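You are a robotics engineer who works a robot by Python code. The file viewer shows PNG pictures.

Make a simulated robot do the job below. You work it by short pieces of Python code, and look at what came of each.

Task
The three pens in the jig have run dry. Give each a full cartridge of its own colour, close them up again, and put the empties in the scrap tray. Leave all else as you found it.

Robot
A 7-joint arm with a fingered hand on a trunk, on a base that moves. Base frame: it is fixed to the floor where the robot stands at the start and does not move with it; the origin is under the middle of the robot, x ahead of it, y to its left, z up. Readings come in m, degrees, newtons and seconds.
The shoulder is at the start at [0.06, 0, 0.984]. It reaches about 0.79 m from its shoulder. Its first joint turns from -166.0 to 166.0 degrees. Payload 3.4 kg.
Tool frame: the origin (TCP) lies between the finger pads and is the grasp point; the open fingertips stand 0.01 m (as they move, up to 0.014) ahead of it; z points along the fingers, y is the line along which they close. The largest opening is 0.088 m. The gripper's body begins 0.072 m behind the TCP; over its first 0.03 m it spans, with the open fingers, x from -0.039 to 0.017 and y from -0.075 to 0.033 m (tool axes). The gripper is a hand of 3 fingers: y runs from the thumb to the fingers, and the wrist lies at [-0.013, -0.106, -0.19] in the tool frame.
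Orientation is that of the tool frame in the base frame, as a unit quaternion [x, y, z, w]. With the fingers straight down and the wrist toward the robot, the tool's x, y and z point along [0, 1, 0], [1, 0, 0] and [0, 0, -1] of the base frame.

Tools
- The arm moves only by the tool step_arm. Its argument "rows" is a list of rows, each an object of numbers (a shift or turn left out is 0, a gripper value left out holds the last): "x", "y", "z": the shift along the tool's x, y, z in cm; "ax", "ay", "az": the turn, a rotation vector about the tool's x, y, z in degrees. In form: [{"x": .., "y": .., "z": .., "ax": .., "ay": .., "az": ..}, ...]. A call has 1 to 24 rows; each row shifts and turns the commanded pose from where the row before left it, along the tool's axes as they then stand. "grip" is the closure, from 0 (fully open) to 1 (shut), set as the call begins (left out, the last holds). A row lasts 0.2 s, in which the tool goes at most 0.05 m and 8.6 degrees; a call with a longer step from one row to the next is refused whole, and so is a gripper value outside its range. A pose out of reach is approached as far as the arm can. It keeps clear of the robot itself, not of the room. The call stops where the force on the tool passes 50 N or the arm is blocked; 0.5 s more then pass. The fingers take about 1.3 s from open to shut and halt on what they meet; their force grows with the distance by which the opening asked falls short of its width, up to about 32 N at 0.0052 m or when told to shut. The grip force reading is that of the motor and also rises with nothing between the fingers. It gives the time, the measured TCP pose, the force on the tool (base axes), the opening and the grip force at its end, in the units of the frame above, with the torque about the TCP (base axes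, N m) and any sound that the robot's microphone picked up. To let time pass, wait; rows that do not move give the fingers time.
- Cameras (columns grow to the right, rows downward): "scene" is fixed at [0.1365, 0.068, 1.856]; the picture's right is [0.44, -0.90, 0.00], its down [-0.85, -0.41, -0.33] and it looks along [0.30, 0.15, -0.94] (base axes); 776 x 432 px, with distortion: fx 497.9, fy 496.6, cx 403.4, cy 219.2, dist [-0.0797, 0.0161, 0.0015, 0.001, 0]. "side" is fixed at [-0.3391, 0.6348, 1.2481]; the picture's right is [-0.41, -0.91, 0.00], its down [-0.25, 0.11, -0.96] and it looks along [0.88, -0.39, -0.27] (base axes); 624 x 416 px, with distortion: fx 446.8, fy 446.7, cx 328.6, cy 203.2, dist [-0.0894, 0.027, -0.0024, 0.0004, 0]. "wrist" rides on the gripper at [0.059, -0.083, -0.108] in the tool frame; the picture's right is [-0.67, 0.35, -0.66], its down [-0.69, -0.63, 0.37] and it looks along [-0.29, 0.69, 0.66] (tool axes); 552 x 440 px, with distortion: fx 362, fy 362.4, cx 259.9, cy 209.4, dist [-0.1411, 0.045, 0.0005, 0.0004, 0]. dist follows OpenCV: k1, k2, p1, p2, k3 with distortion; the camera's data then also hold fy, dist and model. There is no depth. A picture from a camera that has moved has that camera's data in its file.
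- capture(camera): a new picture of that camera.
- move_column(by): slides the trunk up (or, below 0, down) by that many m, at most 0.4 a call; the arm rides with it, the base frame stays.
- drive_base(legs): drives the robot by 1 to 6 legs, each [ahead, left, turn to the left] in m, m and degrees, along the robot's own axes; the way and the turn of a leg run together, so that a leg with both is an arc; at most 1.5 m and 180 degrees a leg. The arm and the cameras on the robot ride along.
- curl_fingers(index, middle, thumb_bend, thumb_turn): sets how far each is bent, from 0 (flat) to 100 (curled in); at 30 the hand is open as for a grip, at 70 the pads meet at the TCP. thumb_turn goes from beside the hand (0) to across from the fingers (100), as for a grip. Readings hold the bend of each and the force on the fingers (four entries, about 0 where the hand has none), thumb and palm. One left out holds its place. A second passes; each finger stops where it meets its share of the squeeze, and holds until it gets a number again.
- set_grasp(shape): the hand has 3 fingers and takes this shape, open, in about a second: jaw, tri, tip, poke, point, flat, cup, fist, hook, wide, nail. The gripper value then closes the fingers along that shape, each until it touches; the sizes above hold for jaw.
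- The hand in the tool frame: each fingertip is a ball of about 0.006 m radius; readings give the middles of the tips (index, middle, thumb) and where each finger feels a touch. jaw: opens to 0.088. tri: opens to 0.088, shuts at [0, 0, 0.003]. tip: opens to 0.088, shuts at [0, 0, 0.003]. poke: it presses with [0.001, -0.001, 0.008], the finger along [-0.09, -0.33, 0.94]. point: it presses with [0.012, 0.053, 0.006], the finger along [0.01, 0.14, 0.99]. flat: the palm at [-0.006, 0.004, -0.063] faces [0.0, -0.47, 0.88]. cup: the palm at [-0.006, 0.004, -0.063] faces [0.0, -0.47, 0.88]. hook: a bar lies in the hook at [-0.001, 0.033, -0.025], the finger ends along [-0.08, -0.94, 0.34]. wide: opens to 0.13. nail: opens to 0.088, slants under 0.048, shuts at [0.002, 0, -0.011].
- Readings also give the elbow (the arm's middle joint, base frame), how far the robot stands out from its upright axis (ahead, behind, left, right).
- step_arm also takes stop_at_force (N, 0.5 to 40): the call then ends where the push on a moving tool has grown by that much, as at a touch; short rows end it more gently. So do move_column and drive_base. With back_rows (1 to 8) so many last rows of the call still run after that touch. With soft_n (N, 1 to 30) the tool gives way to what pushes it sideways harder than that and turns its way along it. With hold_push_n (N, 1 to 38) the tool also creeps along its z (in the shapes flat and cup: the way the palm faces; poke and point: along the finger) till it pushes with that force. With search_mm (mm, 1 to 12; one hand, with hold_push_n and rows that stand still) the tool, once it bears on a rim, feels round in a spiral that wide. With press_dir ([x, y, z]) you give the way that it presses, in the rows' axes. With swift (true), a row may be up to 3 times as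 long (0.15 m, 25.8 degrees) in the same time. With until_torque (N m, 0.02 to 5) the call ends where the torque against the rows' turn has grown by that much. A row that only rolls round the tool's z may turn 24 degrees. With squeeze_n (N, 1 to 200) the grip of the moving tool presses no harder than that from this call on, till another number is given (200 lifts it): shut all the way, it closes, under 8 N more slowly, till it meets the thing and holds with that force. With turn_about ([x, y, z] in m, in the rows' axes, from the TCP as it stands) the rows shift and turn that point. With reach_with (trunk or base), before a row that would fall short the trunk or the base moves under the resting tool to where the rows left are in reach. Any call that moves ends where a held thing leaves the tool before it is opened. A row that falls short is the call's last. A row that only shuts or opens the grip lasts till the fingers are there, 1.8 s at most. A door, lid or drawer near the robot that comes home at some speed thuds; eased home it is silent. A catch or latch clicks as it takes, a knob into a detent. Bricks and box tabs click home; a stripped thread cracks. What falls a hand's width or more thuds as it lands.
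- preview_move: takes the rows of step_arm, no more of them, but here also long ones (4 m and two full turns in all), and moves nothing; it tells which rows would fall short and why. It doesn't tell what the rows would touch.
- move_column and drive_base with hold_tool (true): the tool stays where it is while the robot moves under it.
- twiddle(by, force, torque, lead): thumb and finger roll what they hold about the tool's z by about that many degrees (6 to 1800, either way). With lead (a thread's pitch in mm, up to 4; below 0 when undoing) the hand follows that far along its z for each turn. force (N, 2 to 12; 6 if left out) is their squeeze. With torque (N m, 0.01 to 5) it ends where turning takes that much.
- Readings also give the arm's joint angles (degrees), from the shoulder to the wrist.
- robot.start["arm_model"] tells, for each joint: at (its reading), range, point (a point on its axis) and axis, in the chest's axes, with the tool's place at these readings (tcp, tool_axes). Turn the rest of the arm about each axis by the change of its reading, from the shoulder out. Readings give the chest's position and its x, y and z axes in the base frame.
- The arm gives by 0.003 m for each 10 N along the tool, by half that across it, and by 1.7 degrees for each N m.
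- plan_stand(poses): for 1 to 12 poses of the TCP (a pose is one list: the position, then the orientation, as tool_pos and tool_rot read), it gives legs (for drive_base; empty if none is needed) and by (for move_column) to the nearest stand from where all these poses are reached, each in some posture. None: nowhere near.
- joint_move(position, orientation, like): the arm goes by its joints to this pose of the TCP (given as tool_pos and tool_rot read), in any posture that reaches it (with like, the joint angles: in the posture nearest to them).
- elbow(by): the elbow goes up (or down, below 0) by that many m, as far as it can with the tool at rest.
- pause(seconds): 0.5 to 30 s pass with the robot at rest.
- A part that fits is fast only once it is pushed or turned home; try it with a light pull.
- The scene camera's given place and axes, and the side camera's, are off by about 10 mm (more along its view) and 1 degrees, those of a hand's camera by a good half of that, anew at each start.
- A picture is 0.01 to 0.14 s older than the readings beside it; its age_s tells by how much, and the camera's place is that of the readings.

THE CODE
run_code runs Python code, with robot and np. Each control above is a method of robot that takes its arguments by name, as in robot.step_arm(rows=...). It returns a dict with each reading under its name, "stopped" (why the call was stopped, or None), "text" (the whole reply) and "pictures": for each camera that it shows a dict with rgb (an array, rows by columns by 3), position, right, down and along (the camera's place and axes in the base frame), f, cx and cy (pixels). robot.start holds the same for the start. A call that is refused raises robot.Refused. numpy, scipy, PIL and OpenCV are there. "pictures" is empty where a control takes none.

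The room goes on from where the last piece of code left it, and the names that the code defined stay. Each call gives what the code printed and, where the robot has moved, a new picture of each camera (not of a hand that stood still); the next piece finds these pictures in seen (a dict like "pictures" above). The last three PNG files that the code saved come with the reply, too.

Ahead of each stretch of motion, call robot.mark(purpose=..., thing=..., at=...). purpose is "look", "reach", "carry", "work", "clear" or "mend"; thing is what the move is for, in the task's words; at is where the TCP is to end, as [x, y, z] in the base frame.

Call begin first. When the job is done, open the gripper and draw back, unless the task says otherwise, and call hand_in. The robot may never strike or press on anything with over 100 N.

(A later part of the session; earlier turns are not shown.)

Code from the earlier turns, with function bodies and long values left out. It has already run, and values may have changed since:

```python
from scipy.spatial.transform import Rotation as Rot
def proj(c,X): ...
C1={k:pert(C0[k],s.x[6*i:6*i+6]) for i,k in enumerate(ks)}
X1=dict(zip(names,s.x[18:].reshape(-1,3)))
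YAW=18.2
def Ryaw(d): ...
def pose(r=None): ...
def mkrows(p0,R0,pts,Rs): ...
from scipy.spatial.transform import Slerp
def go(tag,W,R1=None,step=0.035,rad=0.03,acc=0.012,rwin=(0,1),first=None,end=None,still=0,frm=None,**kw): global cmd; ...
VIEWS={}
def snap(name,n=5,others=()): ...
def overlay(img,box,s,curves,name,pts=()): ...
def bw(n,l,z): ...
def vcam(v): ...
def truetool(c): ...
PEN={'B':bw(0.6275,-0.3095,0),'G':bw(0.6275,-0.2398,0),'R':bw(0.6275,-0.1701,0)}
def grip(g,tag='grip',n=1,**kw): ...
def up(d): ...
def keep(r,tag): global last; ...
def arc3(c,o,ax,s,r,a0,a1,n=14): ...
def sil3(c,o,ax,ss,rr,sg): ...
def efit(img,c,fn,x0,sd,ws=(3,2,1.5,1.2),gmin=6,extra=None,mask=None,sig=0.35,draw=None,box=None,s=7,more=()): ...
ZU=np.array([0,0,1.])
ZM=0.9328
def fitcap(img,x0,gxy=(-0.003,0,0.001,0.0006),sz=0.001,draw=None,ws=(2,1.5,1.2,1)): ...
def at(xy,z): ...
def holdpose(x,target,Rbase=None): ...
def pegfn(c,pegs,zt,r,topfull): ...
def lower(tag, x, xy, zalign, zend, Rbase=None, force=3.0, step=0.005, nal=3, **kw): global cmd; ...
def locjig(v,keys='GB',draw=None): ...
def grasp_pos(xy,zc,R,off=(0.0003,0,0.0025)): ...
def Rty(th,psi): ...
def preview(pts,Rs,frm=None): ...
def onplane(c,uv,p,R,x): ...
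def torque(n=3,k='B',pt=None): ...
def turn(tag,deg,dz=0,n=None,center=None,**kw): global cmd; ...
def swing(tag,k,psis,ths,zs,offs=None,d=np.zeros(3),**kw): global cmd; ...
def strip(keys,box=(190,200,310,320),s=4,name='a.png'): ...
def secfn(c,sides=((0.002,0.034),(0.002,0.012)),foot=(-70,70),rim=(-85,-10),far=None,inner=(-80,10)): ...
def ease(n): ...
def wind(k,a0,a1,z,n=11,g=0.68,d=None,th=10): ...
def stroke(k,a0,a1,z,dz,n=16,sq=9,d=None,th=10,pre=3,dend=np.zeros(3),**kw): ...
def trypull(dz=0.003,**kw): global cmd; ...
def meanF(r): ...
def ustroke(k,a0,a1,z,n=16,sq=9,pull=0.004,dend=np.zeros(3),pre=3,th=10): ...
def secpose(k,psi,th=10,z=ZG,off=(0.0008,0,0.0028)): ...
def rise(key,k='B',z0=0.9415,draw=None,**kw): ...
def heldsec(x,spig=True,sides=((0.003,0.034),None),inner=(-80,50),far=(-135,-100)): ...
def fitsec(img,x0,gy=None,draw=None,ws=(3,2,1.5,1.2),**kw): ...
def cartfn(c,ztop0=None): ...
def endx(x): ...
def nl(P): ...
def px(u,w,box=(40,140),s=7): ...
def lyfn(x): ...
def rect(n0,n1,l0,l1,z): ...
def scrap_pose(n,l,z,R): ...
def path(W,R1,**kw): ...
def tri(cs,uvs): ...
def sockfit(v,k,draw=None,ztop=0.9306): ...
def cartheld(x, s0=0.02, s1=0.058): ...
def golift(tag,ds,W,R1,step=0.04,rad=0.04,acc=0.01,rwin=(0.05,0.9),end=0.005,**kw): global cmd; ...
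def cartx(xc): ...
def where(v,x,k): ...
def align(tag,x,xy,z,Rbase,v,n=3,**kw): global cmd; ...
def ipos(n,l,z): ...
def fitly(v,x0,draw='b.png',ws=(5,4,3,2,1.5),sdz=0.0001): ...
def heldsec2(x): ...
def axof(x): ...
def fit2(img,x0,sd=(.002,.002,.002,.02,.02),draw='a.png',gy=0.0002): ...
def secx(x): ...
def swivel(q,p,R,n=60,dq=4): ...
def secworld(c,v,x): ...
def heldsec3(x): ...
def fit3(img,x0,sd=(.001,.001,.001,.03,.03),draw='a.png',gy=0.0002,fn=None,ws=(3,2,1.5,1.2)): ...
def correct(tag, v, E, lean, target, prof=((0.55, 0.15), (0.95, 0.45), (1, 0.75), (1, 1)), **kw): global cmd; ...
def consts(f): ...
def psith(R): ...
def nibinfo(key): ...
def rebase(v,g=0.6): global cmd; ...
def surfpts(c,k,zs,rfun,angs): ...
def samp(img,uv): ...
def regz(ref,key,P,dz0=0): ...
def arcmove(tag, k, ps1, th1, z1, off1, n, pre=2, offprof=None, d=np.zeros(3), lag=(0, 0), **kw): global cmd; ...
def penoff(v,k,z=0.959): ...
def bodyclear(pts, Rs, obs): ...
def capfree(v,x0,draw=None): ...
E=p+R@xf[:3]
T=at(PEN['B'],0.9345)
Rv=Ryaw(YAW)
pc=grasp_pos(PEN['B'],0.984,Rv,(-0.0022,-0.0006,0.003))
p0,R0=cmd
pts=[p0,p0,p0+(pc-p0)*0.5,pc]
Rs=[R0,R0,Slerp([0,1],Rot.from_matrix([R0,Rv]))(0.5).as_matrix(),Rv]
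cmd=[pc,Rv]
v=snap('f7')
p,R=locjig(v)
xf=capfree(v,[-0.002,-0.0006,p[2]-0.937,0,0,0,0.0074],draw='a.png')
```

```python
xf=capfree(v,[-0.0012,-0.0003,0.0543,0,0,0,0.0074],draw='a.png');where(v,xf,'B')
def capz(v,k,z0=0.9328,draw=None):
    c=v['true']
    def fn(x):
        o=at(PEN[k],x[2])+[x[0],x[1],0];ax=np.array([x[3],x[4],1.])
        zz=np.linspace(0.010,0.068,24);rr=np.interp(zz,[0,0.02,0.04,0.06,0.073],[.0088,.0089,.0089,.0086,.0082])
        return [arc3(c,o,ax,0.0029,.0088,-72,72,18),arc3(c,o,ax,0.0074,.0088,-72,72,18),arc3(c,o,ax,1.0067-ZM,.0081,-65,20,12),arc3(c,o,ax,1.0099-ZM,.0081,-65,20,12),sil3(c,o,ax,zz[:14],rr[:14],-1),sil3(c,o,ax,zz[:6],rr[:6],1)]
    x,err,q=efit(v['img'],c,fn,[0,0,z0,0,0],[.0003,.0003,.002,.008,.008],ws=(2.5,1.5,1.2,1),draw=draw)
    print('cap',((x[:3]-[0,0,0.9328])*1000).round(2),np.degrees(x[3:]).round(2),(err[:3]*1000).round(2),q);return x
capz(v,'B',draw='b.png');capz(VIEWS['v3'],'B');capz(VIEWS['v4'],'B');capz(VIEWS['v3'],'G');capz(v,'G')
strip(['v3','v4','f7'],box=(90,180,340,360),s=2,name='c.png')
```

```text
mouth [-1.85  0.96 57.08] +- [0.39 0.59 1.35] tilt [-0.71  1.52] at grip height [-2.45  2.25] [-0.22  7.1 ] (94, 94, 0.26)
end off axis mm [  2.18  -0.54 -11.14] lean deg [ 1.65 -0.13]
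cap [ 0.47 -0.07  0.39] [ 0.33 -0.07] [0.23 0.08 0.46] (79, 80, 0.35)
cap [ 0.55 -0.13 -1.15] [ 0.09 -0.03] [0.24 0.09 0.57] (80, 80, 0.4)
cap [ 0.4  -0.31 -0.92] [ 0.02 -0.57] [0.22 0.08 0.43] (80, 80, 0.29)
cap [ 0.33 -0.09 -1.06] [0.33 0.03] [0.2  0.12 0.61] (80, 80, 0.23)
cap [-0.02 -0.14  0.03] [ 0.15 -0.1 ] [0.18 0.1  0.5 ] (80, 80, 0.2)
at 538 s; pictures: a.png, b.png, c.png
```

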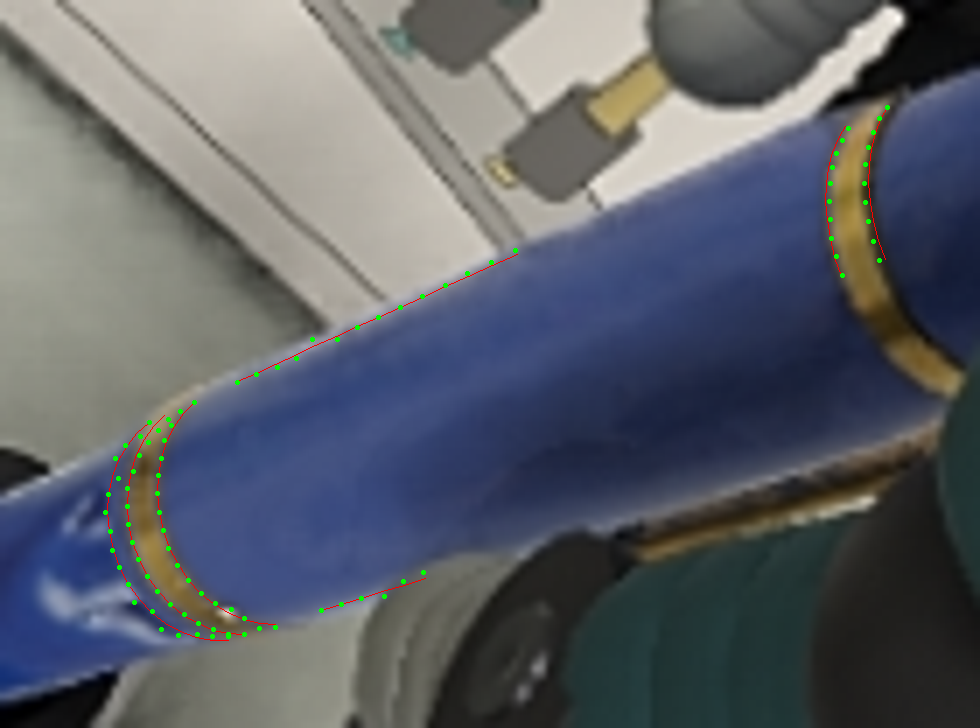

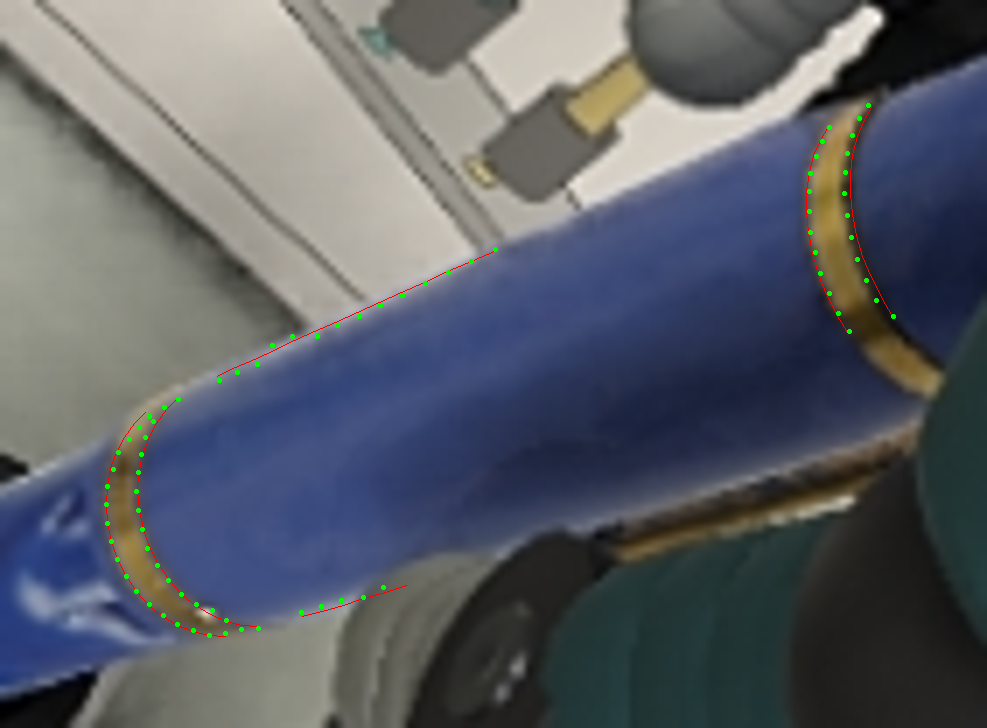

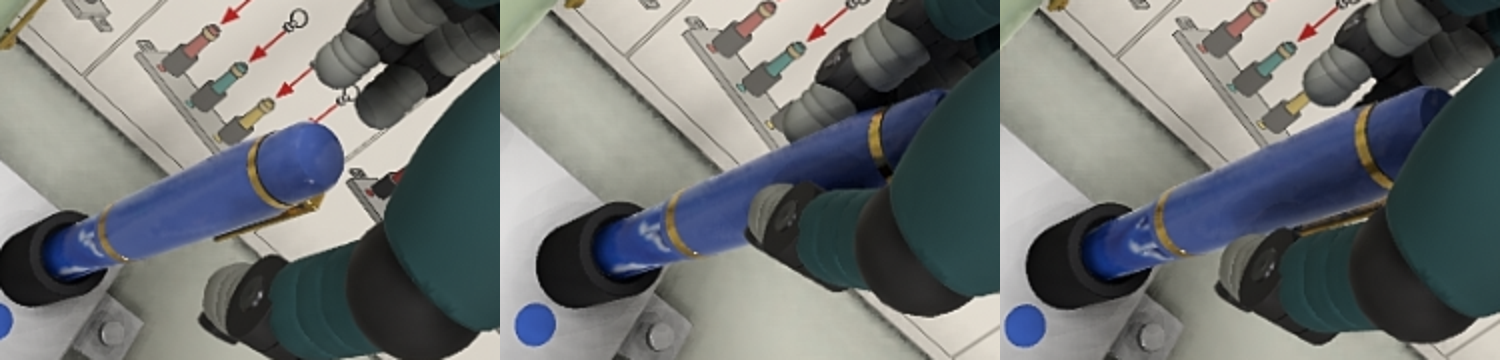

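```python
robot.mark(purpose='work',thing='blue pen cap',at=list(cmd[0]-[0,0,0.002]))
r=grip(1,n=2,squeeze_n=22)
p0,R0=cmd
pts=[p0-[0,0,d] for d in (0.0015,0.003,0.0045,0.006,0.007)]
r=keep(robot.step_arm(rows=mkrows(p0,R0,pts,[R0]*5)+[dict(x=0)]*2,stop_at_force=14),'press');cmd=[pts[-1],R0]
if r['stopped']: cmd=list(pose(r))
print(r['fingertips'],r['finger forces'],r['touch'])
v=snap('f8');locjig(v);capz(v,'B',draw='a.png');capz(v,'G')
```

```text
grip | t 539.9 pos [0.6946, -0.0958, 0.9856] F [-0.8, 2.4, -0.1] M [0.03, 0.02, 0.02] gap 0.0095 gf 15.4 stop None ['mean force: [-0.18, 0.05, 0.23]']
   tips [[0.0024, 0.0101, 0.003], [-0.0099, 0.0101, 0.003], [0.0012, -0.0123, 0.0016]] ff [17.1, 9.8, 0.0, 0.0, 21.1, 0.0]
press | t 541.5 pos [0.6927, -0.0948, 0.9832] F [-1.9, 1.5, 6.4] M [0.0, -0.05, 0.0] gap 0.0083 gf 22.3 stop None ['mean force: [-2.5, 1.34, 6.76]', 'heard: snap']
[[0.0078, 0.0072, 0.0029], [-0.009, 0.0112, 0.0036], [0.0004, -0.0114, 0.0018]] [13.7, 14.6, 0.1, 0.1, 21.8, 0.1] [[0.005, 0.0056, 0.0035], [-0.0067, 0.009, 0.0048], [-0.0009, -0.0078, 0.0019]]
loc [ 0.41  1.72 -0.08  0.01  0.01] (91, 96, 0.05) true [ 0.692  -0.0957  0.9833] true-cmd [-0.62  0.1   3.34] [ 0.03 -0.28 -0.25]
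cap [ 0.12 -0.19  0.08] [ 1.29 -0.39] [0.22 0.08 0.43] (79, 80, 0.33)
cap [ 0.13 -0.12 -0.61] [ 0.29 -0.14] [0.19 0.1  0.48] (80, 80, 0.2)
at 542 s; pictures: scene, wrist, side, a.png
```

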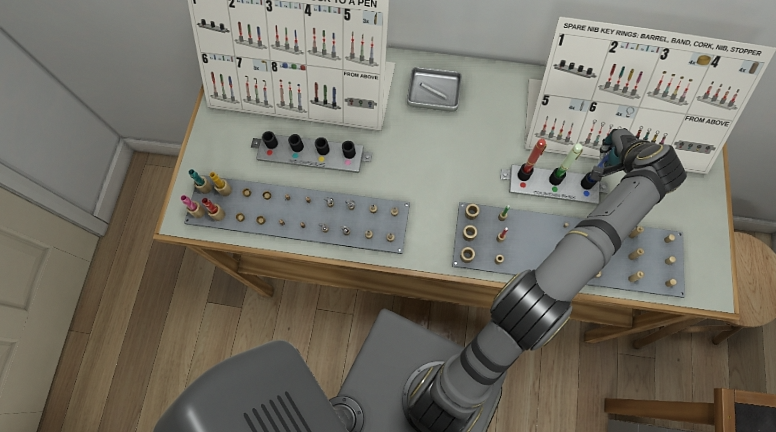

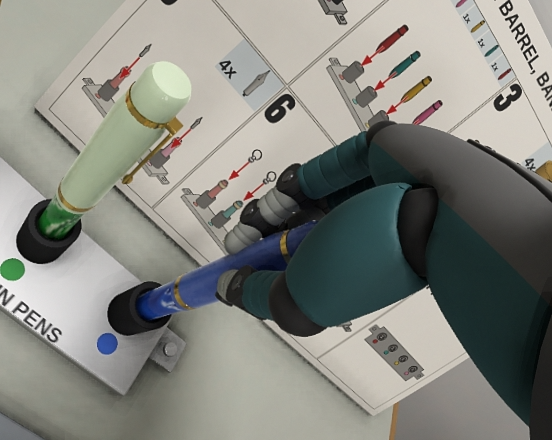

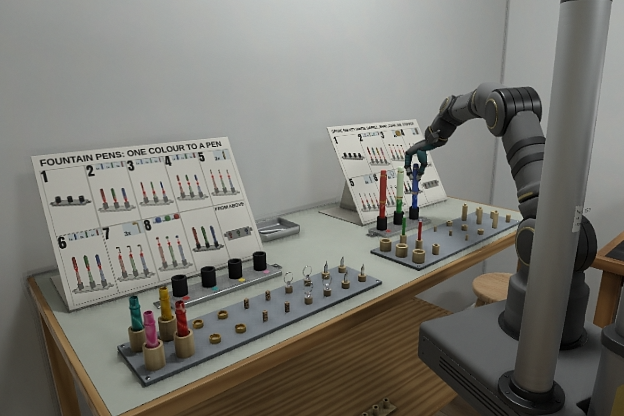

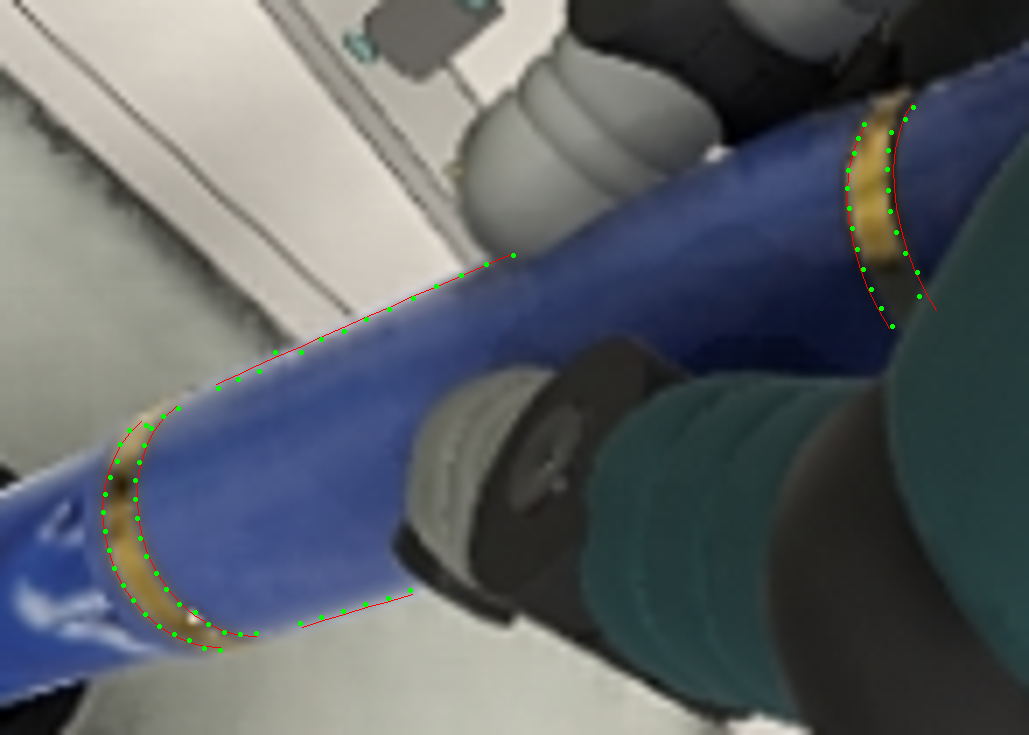

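```python
robot.mark(purpose='work',thing='blue pen cap',at=list(cmd[0]+[0,0,0.005]))
r=trypull(0.0052);print(meanF(r))
v=snap('f9');locjig(v);capz(v,'B');capz(v,'G')
```

```text
try | t 542.4 pos [0.6935, -0.0947, 0.9838] F [-3.1, 1.4, -0.1] M [-0.04, -0.03, -0.03] gap 0.008 gf 22.5 stop None ['mean force: [-2.04, 1.13, -0.2]']
[13.5, 12.7, 0.0, 0.0, 19.1, 0.0]
[-2.04  1.13 -0.2 ]
loc [ 1.3   1.53 -1.21  0.02  0.02] (92, 96, 0.07) true [ 0.6919 -0.0956  0.9844] true-cmd [-0.77  0.12 -0.82] [-0.04 -0.03 -0.22]
cap [ 0.1  -0.06  0.21] [ 1.25 -0.37] [0.22 0.08 0.43] (79, 80, 0.3)
cap [ 0.05 -0.18 -0.37] [ 0.16 -0.12] [0.19 0.1  0.48] (80, 80, 0.21)
at 542 s; pictures: scene, wrist, side
```

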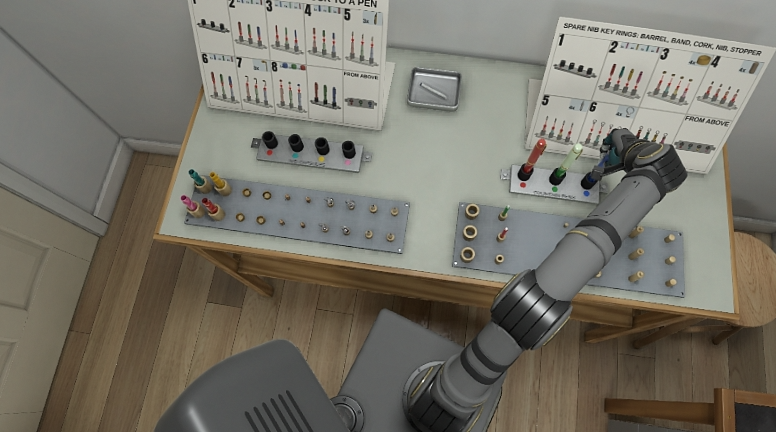

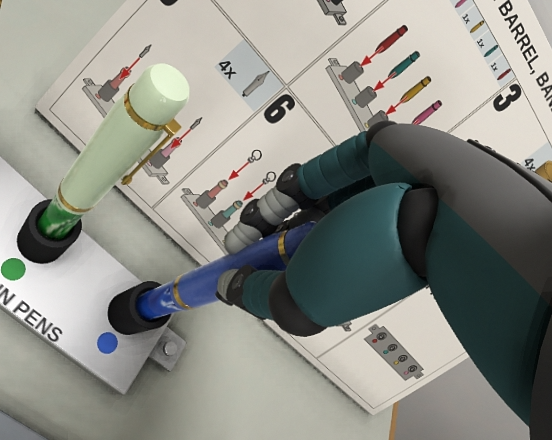

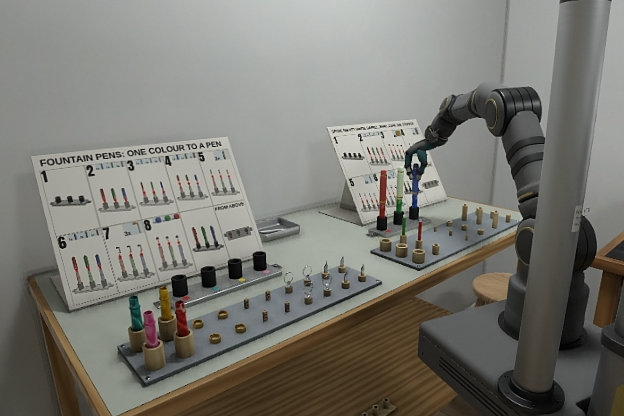

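```python
r=trypull(0.002);print(meanF(r))
v=snap('f10');locjig(v);capz(v,'B');capz(v,'G')
```

```text
try | t 543.5 pos [0.6938, -0.0959, 0.9838] F [-4.8, 0.6, -0.2] M [0.02, 0.0, 0.0] gap 0.0068 gf 21.8 stop None ['mean force: [-4.66, 1.01, -0.15]']
[7.9, 9.8, 0.0, 0.0, 17.7, 0.0]
[-4.66  1.01 -0.15]
loc [ 1.34  0.02 -0.08  0.02 -0.  ] (91, 96, 0.06) true [ 0.6923 -0.0965  0.985 ] true-cmd [-0.35 -0.73 -2.23] [-0.08  0.09 -0.27]
cap [0.48 0.23 0.48] [-0.89 -1.29] [0.23 0.08 0.45] (75, 80, 0.32)
cap [ 0.39  0.08 -1.22] [0.45 0.09] [0.19 0.11 0.52] (80, 80, 0.18)
at 544 s; pictures: scene, wrist, side
```

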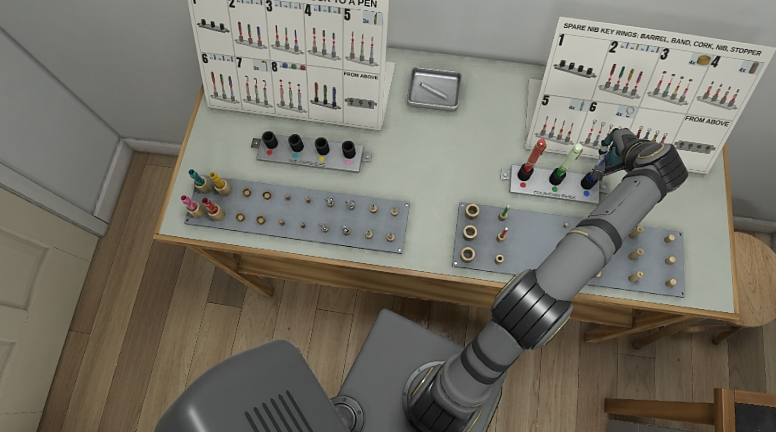

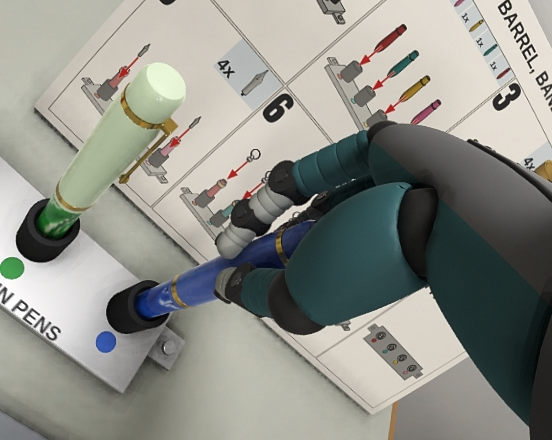

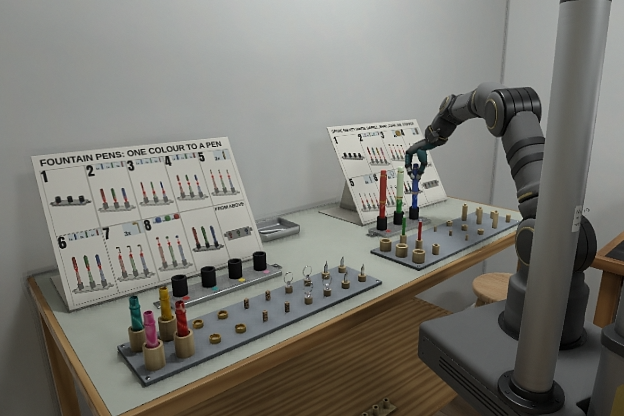

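```python
robot.mark(purpose='clear',thing='blue pen cap',at=list(cmd[0]))
r=grip(0.5)
v=snap('f11');locjig(v);capz(v,'B',draw='a.png');capz(v,'G')
c=VIEWS['v4']['true']
def bandpts(c,k):
    return surfpts(c,k,np.linspace(0.934,0.943,19),lambda z:0.0088,np.radians(np.linspace(-50,50,21)))
def toppts(c,k):
    return surfpts(c,k,np.linspace(1.004,1.012,19),lambda z:0.0081,np.radians(np.linspace(-55,0,15)))
for key in ['v3','v4','f7','f8','f9','f10','f11']:
    out=[]
    for k in 'BG':
        Pb=surfpts(c,k,np.linspace(0.905,0.926,22),lambda z:0.0074,np.radians(np.linspace(-50,50,21)))
        out+=[regz('v4',key,Pb)[0][0],regz('v4',key,bandpts(c,k))[0][0]]
    print(key,np.round(out,2),'B rel',round(out[1]-out[0],2),'G rel',round(out[3]-out[2],2))
```

```text
grip | t 545.8 pos [0.6938, -0.0953, 0.9839] F [0.1, -0.3, 0.9] M [-0.01, 0.0, 0.0] gap 0.0448 gf 0.1 stop None ['mean force: [-0.28, 6.31, -0.5]']
   tips [[0.005, 0.0274, 0.003], [-0.0095, 0.0278, 0.0028], [-0.0001, -0.0294, 0.0011]] ff [0.0, 0.0, 0.0, 0.0, 0.1, 0.1]
loc [ 1.25  2.03 -0.32  0.03  0.02] (89, 96, 0.06) true [ 0.6928 -0.0971  0.9847] true-cmd [ 0.14 -1.33 -2.54] [-0.04 -0.02 -0.26]
cap [ 0.58 -0.17 -0.85] [-0.05 -0.25] [0.22 0.08 0.44] (80, 80, 0.3)
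cap [ 0.2  -0.01 -0.68] [ 0.38 -0.02] [0.2  0.11 0.52] (80, 80, 0.2)
v3 [ 0.02  0.12 -0.17  0.14] B rel 0.09 G rel 0.31
v4 [ 0.01  0.   -0.01  0.  ] B rel -0.01 G rel 0.02
f7 [-2.52  1.31  0.24  0.37] B rel 3.83 G rel 0.13
f8 [-2.85  0.75  0.08  0.07] B rel 3.59 G rel -0.0
f9 [-2.5   0.78  0.02  0.05] B rel 3.28 G rel 0.04
f10 [-2.91  1.12  0.12  0.2 ] B rel 4.04 G rel 0.08
f11 [-2.84  0.25  0.11  0.28] B rel 3.09 G rel 0.17
at 546 s; pictures: scene, wrist, side, a.png
```

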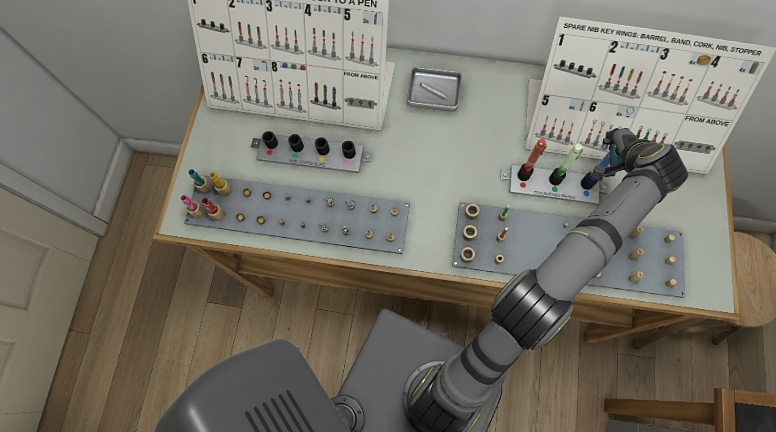

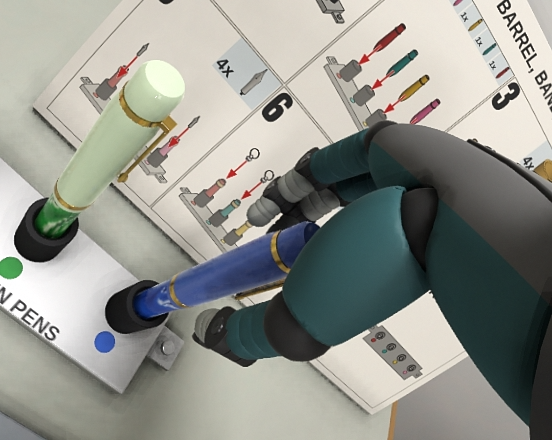

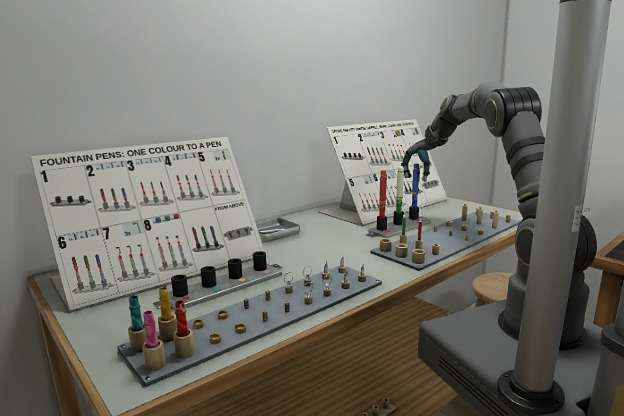

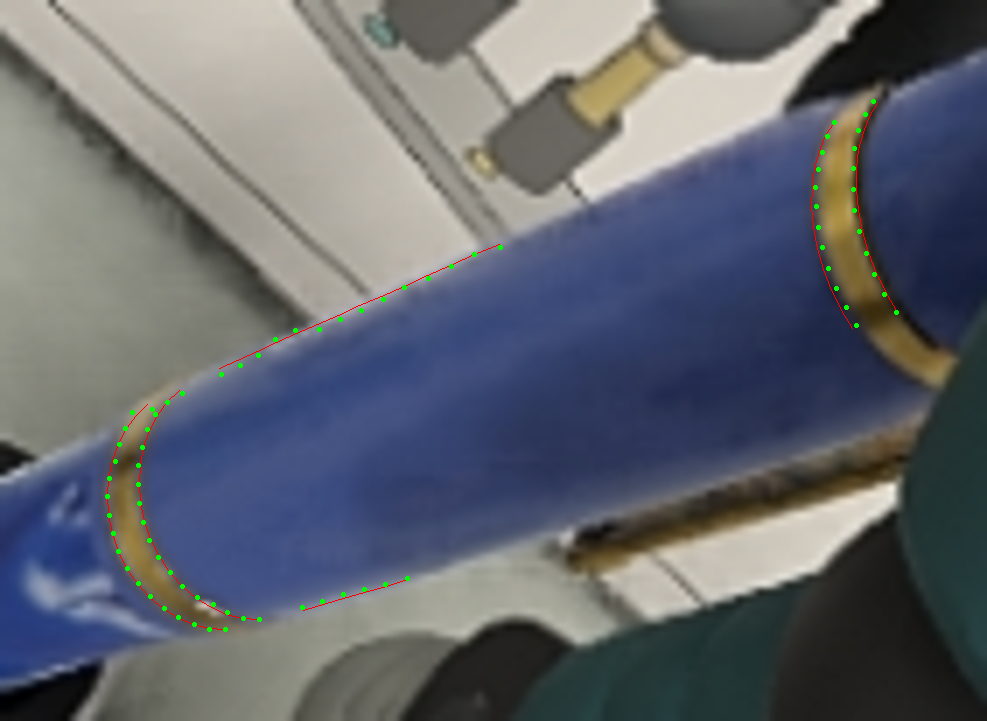

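```python
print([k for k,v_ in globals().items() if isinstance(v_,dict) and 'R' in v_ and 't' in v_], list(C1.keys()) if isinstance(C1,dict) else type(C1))
v=VIEWS['d3'];p,R=truetool(v['true']);cs=C1['side']
SPH=[((0.005,0.03,0.003),0.007),((-0.009,0.03,0.003),0.007),((0,-0.03,0.002),0.007),((-0.003,0.035,-0.03),0.018),((0,-0.035,-0.03),0.012),((-0.005,0.01,-0.07),0.03),((-0.01,-0.04,-0.085),0.033),((-0.011,-0.07,-0.135),0.04),((-0.013,-0.106,-0.19),0.05),((0.059,-0.083,-0.108),0.025)]
def sphcurves(c,p,R,S):
    out=[]
    for cc,s in S:
        q=p+R@np.array(cc);d=q-c['t'];d/=np.linalg.norm(d);e=np.cross(d,ZU);e/=np.linalg.norm(e);f=np.cross(d,e);a=np.linspace(0,2*np.pi,40)
        out.append((proj(c,q+s*(np.outer(np.cos(a),e)+np.outer(np.sin(a),f))),'red'))
    return out
overlay(v['side'],(400,120,540,230),8,sphcurves(cs,p,R,SPH[5:]),'a.png')
```

```text
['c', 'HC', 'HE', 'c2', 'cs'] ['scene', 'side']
at 546 s; pictures: a.png
```

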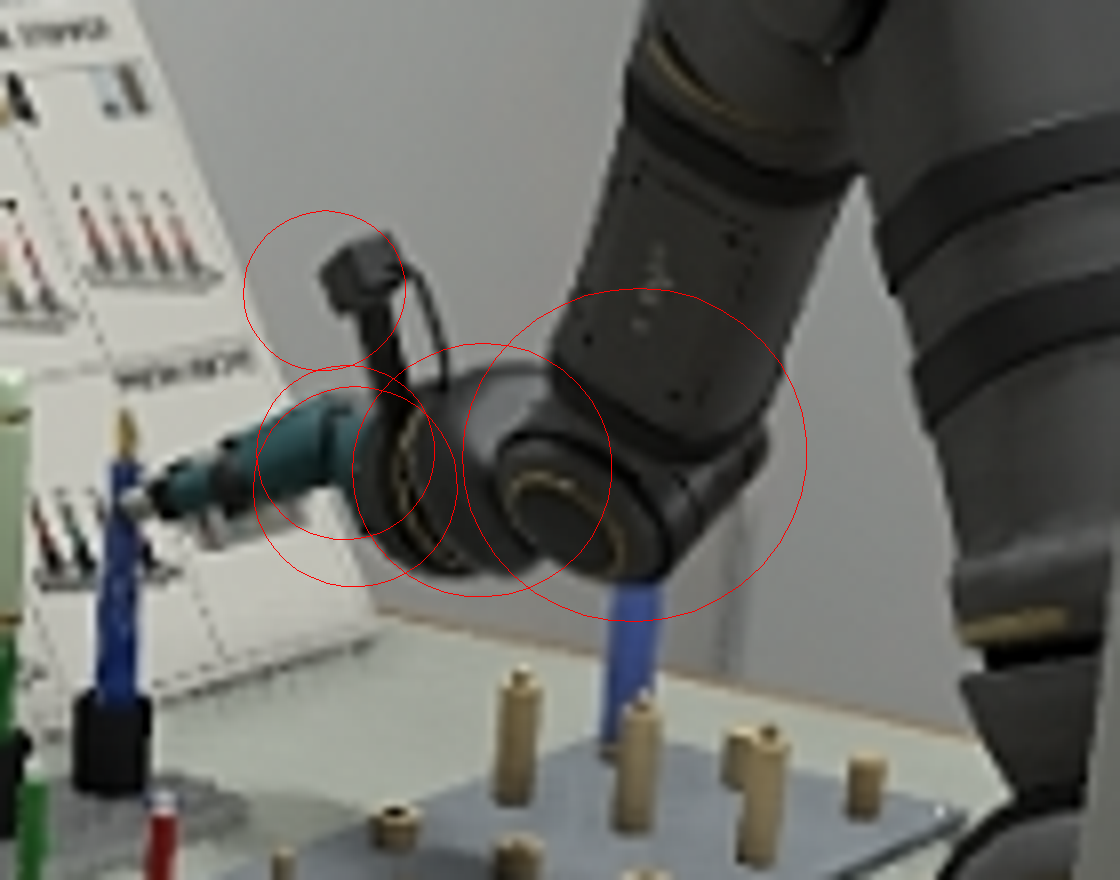

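```python
rebase(VIEWS['f11'],1.0)
Rv=Ryaw(YAW)
pc=grasp_pos(PEN['G'],0.981,Rv,(-0.0018,-0.0006,0.003))
robot.mark(purpose='reach',thing='green pen cap',at=list(pc))
r=go('toCapG',[pc],Rv,step=0.02,acc=0.006)
v=snap('g1');v['k']='G';p,R=locjig(v,'RG');print('cap in tool',(R.T@(at(PEN['G'],0.981)-p)*1000).round(2));capz(v,'G');capz(v,'R')
```

```text
toCapG | t 547.4 pos [0.6716, -0.0281, 0.9853] F [-0.3, -0.3, 0.5] M [0.01, -0.01, 0.03] gap 0.0441 gf 0.0 stop None []
   rows 6 err mm [0.6 1.8 1.3] rot err [ 0.41 -0.02  0.03] q [3.1, 21.8, -9.0, 81.8, 28.6, 46.6, -42.8]
loc [ 0.94  2.12 -1.3  -0.    0.02] (91, 96, 0.07) true [ 0.6714 -0.0298  0.986 ] true-cmd [0.41 0.09 2.05] [ 0.38 -0.02  0.14]
cap in tool [-1.79 -1.04  5.04]
cap [-0.09 -0.08  0.19] [-0.08 -0.3 ] [0.22 0.08 0.44] (79, 80, 0.16)
cap [ 0.32 -0.03 -1.42] [0.6  0.27] [0.18 0.11 0.48] (80, 80, 0.27)
at 547 s; pictures: scene, wrist, side
```

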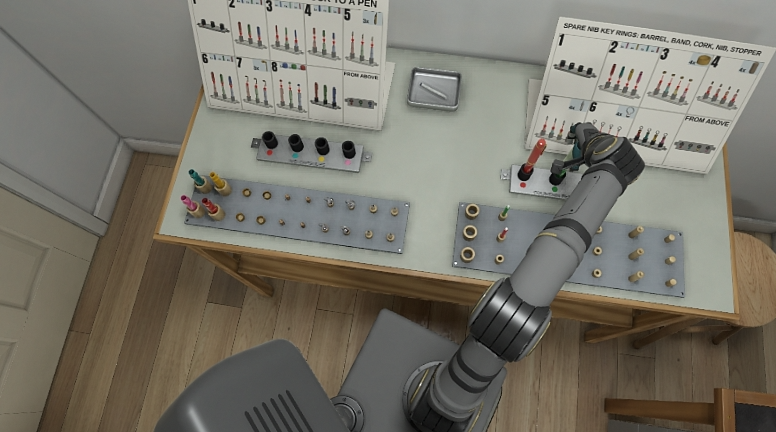

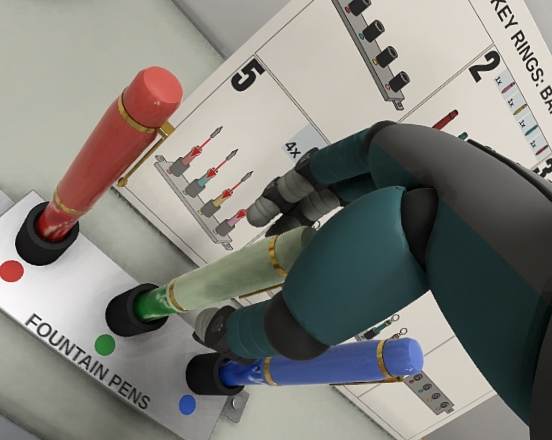

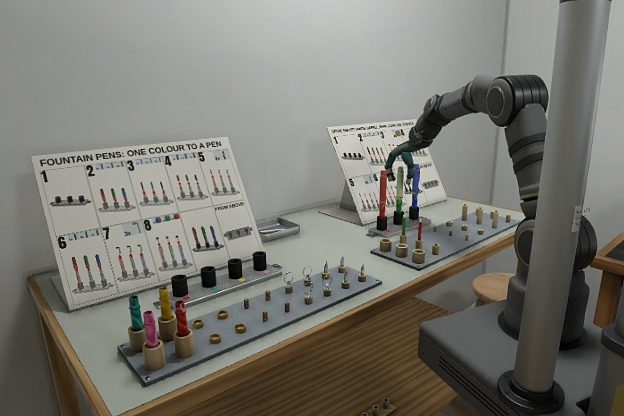

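```python
robot.mark(purpose='work',thing='green pen cap',at=list(cmd[0]+[0,0,0.014]))
r=grip(1,n=2,squeeze_n=14)
p0,R0=cmd
pts=[p0+[0,0,d] for d in (0.002,0.0045,0.007,0.0095,0.012,0.014)]
r=keep(robot.step_arm(rows=mkrows(p0,R0,pts,[R0]*6),stop_at_force=13),'pull');cmd=[pts[-1],R0]
if r['stopped']: cmd=list(pose(r))
print(r['fingertips'],r['finger forces'],r['touch'])
v=snap('g2');v['k']='G';p,R=locjig(v,'RG')
xg=fitcap(v['img'],[-0.002,-0.001,0.0532,0,0,0,0.0074],gxy=(-0.003,-0.0006,0.0012,0.0007),draw='a.png');where(v,xg,'G')
```

```text
grip | t 549.6 pos [0.6718, -0.0282, 0.9849] F [1.0, -0.1, 0.3] M [0.04, 0.03, -0.04] gap 0.0115 gf 10.0 stop None ['mean force: [0.31, 0.04, 0.15]']
   tips [[0.0064, 0.0099, 0.0025], [-0.0094, 0.0094, 0.0041], [-0.0003, -0.0151, 0.0018]] ff [3.1, 3.3, 0.0, 0.0, 6.0, 0.1]
pull | t 551.1 pos [0.6721, -0.0282, 0.9981] F [0.4, -0.1, -0.5] M [0.02, -0.01, -0.02] gap 0.0107 gf 10.2 stop None ['heard: pop']
[[0.0049, 0.0088, 0.0021], [-0.0094, 0.0094, 0.0041], [0.0013, -0.0158, 0.0013]] [4.9, 6.0, 0.1, 0.0, 9.2, 0.1] [[0.003, 0.006, 0.0027], [-0.0075, 0.0055, 0.0046], [0.0004, -0.0098, 0.0029]]
loc [ 1.15  1.09 -0.58  0.01  0.  ] (89, 96, 0.08) true [ 0.6711 -0.0298  0.9993] true-cmd [0.08 0.1  1.29] [ 0.39 -0.    0.17]
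mouth [-2.25 -1.3  53.97] +- [0.19 0.27 0.63] tilt deg [-0.54  0.33] at grip [-2.73 -1.01] [0.02 7.29] (93, 94, 0.2)
end off axis mm [-0.44 -0.18  4.3 ] lean deg [ 0.49 -0.8 ]
at 551 s; pictures: scene, wrist, side, a.png
```

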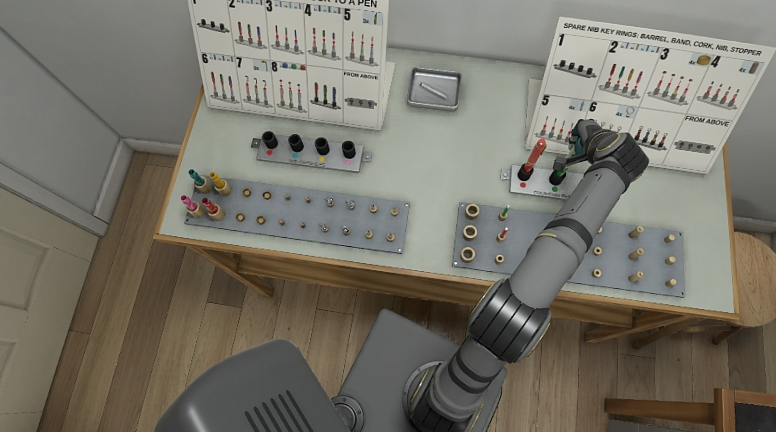

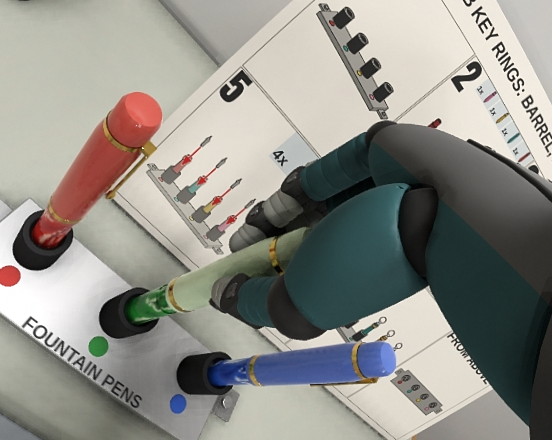

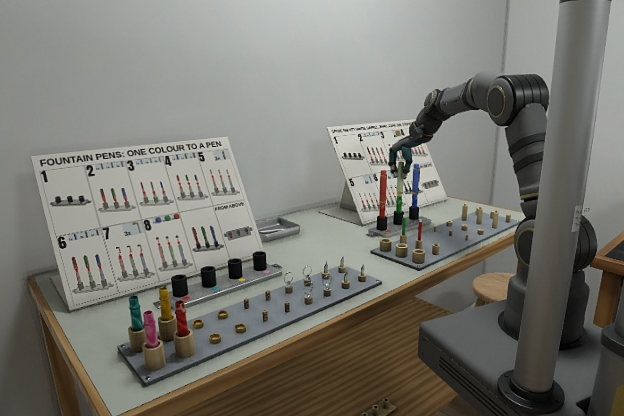

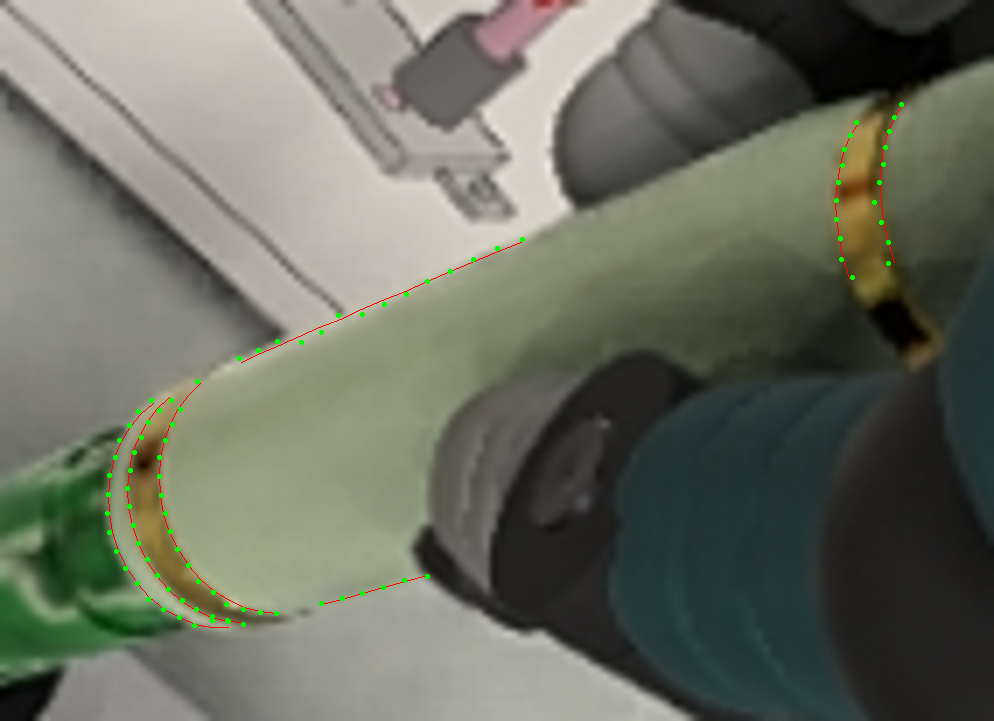

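```python
rebase(v,1.0)
pa,R1=holdpose(xg,at(X1['peg0'],0.890),Ryaw(YAW))
robot.mark(purpose='carry',thing='green pen cap',at=list(pa-[0,0,0.03]))
zt=0.054
r=golift('toPeg',[0.006,0.017,0.031,0.046,0.060],[bw(0.575,-0.28,1.02+zt),bw(0.523,-0.44,0.975+zt),pa+[0,0,0.04],pa],R1,step=0.04,rad=0.04,end=0.005,squeeze_n=10)
v=snap('g3');xg=fitcap(v['img'],xg,gxy=(-0.003,-0.0006,0.0012,0.0007),draw='a.png')
c=vcam(v)
xp,err,q=efit(v['img'],c,pegfn(c,[X1['peg0'],X1['peg1']],0.859,0.0065,[False,True]),np.zeros(5),[.002,.002,.001,.0005,.0003],draw='b.png');print((xp*1000).round(2),(err*1000).round(2),q)
v['true']=dict(c,t=c['t']-xp[:3]);p,R=truetool(v['true']);print('true-cmd',((p-cmd[0])*1000).round(2),'mouth off peg',((p+R@xg[:3]-X1['peg0'])*1000).round(2))
```

```text
toPeg | t 554.9 pos [0.6506, -0.2952, 0.9458] F [1.3, -0.1, 0.4] M [0.01, 0.01, -0.05] gap 0.0107 gf 7.1 stop None []
   rows 17 [[0.0049, 0.0088, 0.0021], [-0.0097, 0.0076, 0.0032], [0.0004, -0.0147, 0.0016]] [2.5, 5.6, 0.0, 0.1, 7.1, 0.1] [35.2, 48.5, -10.2, 47.5, 42.0, 67.5, -69.4]
mouth [-1.69 -2.19 54.19] +- [0.18 0.26 0.62] tilt deg [-1.08  1.4 ] at grip [-2.66 -0.94] [0.25 7.08] (94, 94, 0.12)
[-0.07 -0.68 -0.76  0.03  0.17] [0.1  0.07 0.31 0.03 0.17] (76, 76, 0.18)
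true-cmd [0.57 0.36 2.32] mouth off peg [-0.42  0.44 12.7 ]
at 555 s; pictures: scene, wrist, side, a.png, b.png
```

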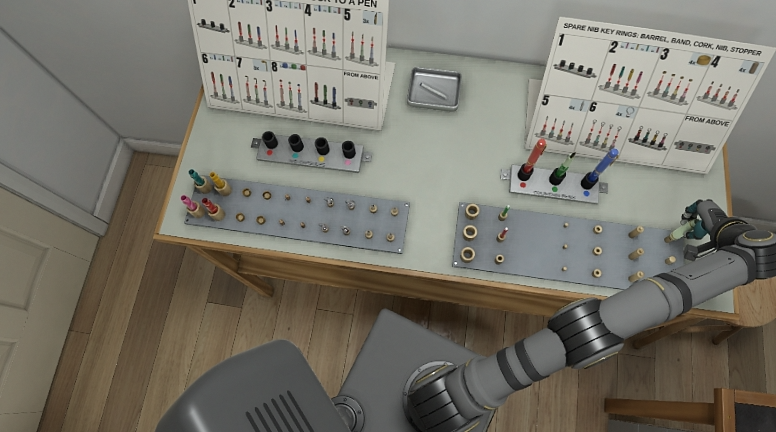

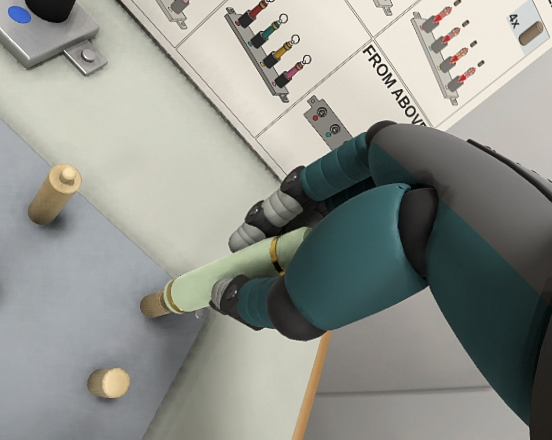

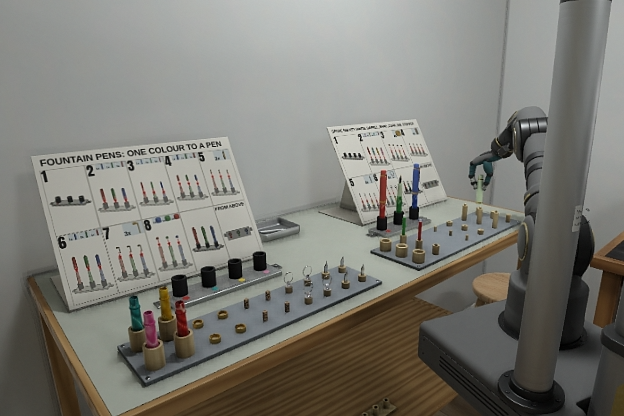

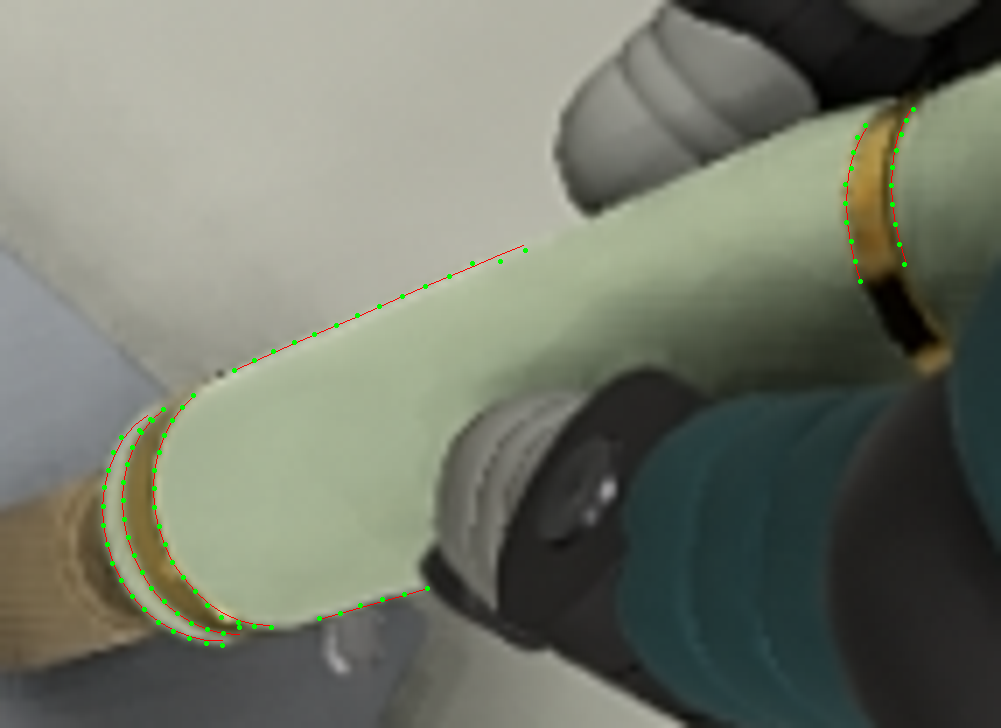

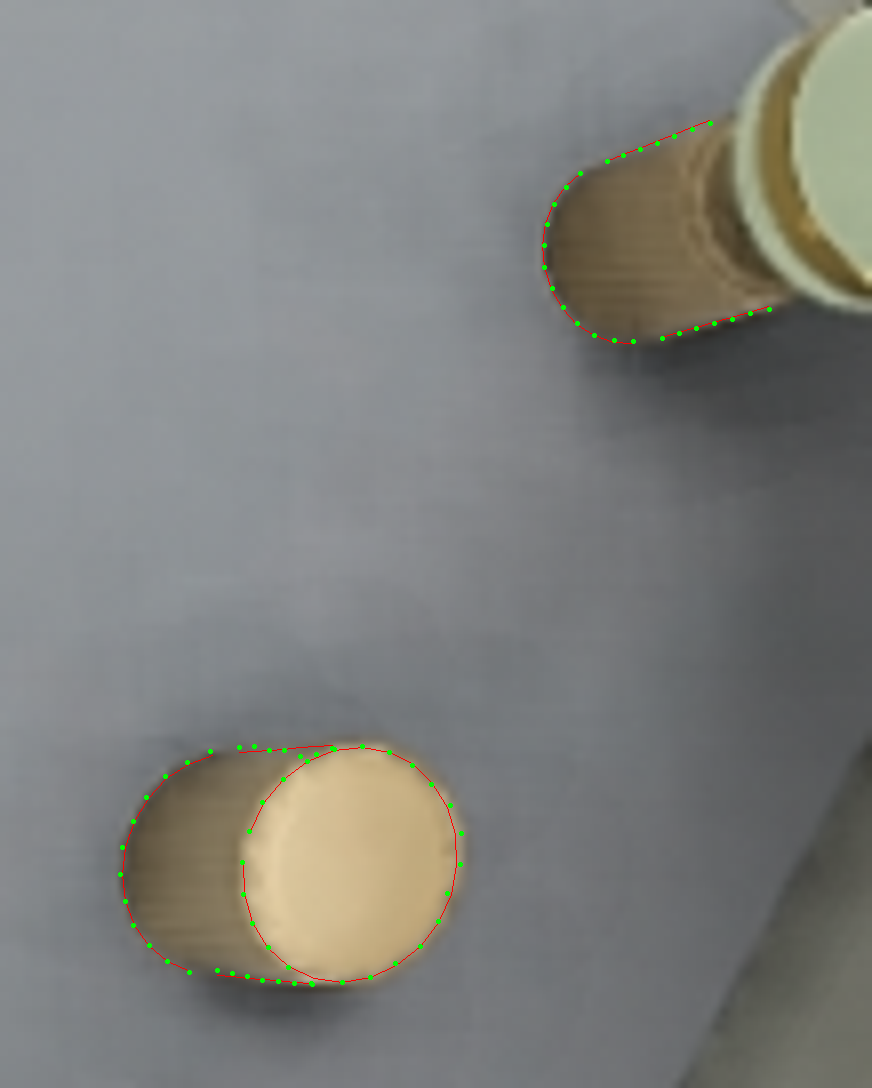

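```python
rebase(v,1.0)
r=lower('onPeg',xg,X1['peg0'],0.882,0.8592,Rbase=Ryaw(YAW),force=3,step=0.006)
v=snap('g4');xg2=fitcap(v['img'],xg,gxy=(-0.003,-0.0006,0.0012,0.0007))
```

```text
onPeg | t 556.8 pos [0.6512, -0.2951, 0.9121] F [0.1, 0.3, -0.6] M [-0.03, -0.04, 0.01] gap 0.0107 gf 6.7 stop None []
   err mm [ 1.9  0.5 -1.3] ff [2.6, 5.7, 0.0, 0.0, 7.1, 0.1]
mouth [-3.05 -2.27 54.19] +- [0.19 0.26 0.62] tilt deg [0.44 1.51] at grip [-2.66 -0.92] [0.23 6.97] (94, 94, 0.12)
at 557 s; pictures: scene, wrist, side
```

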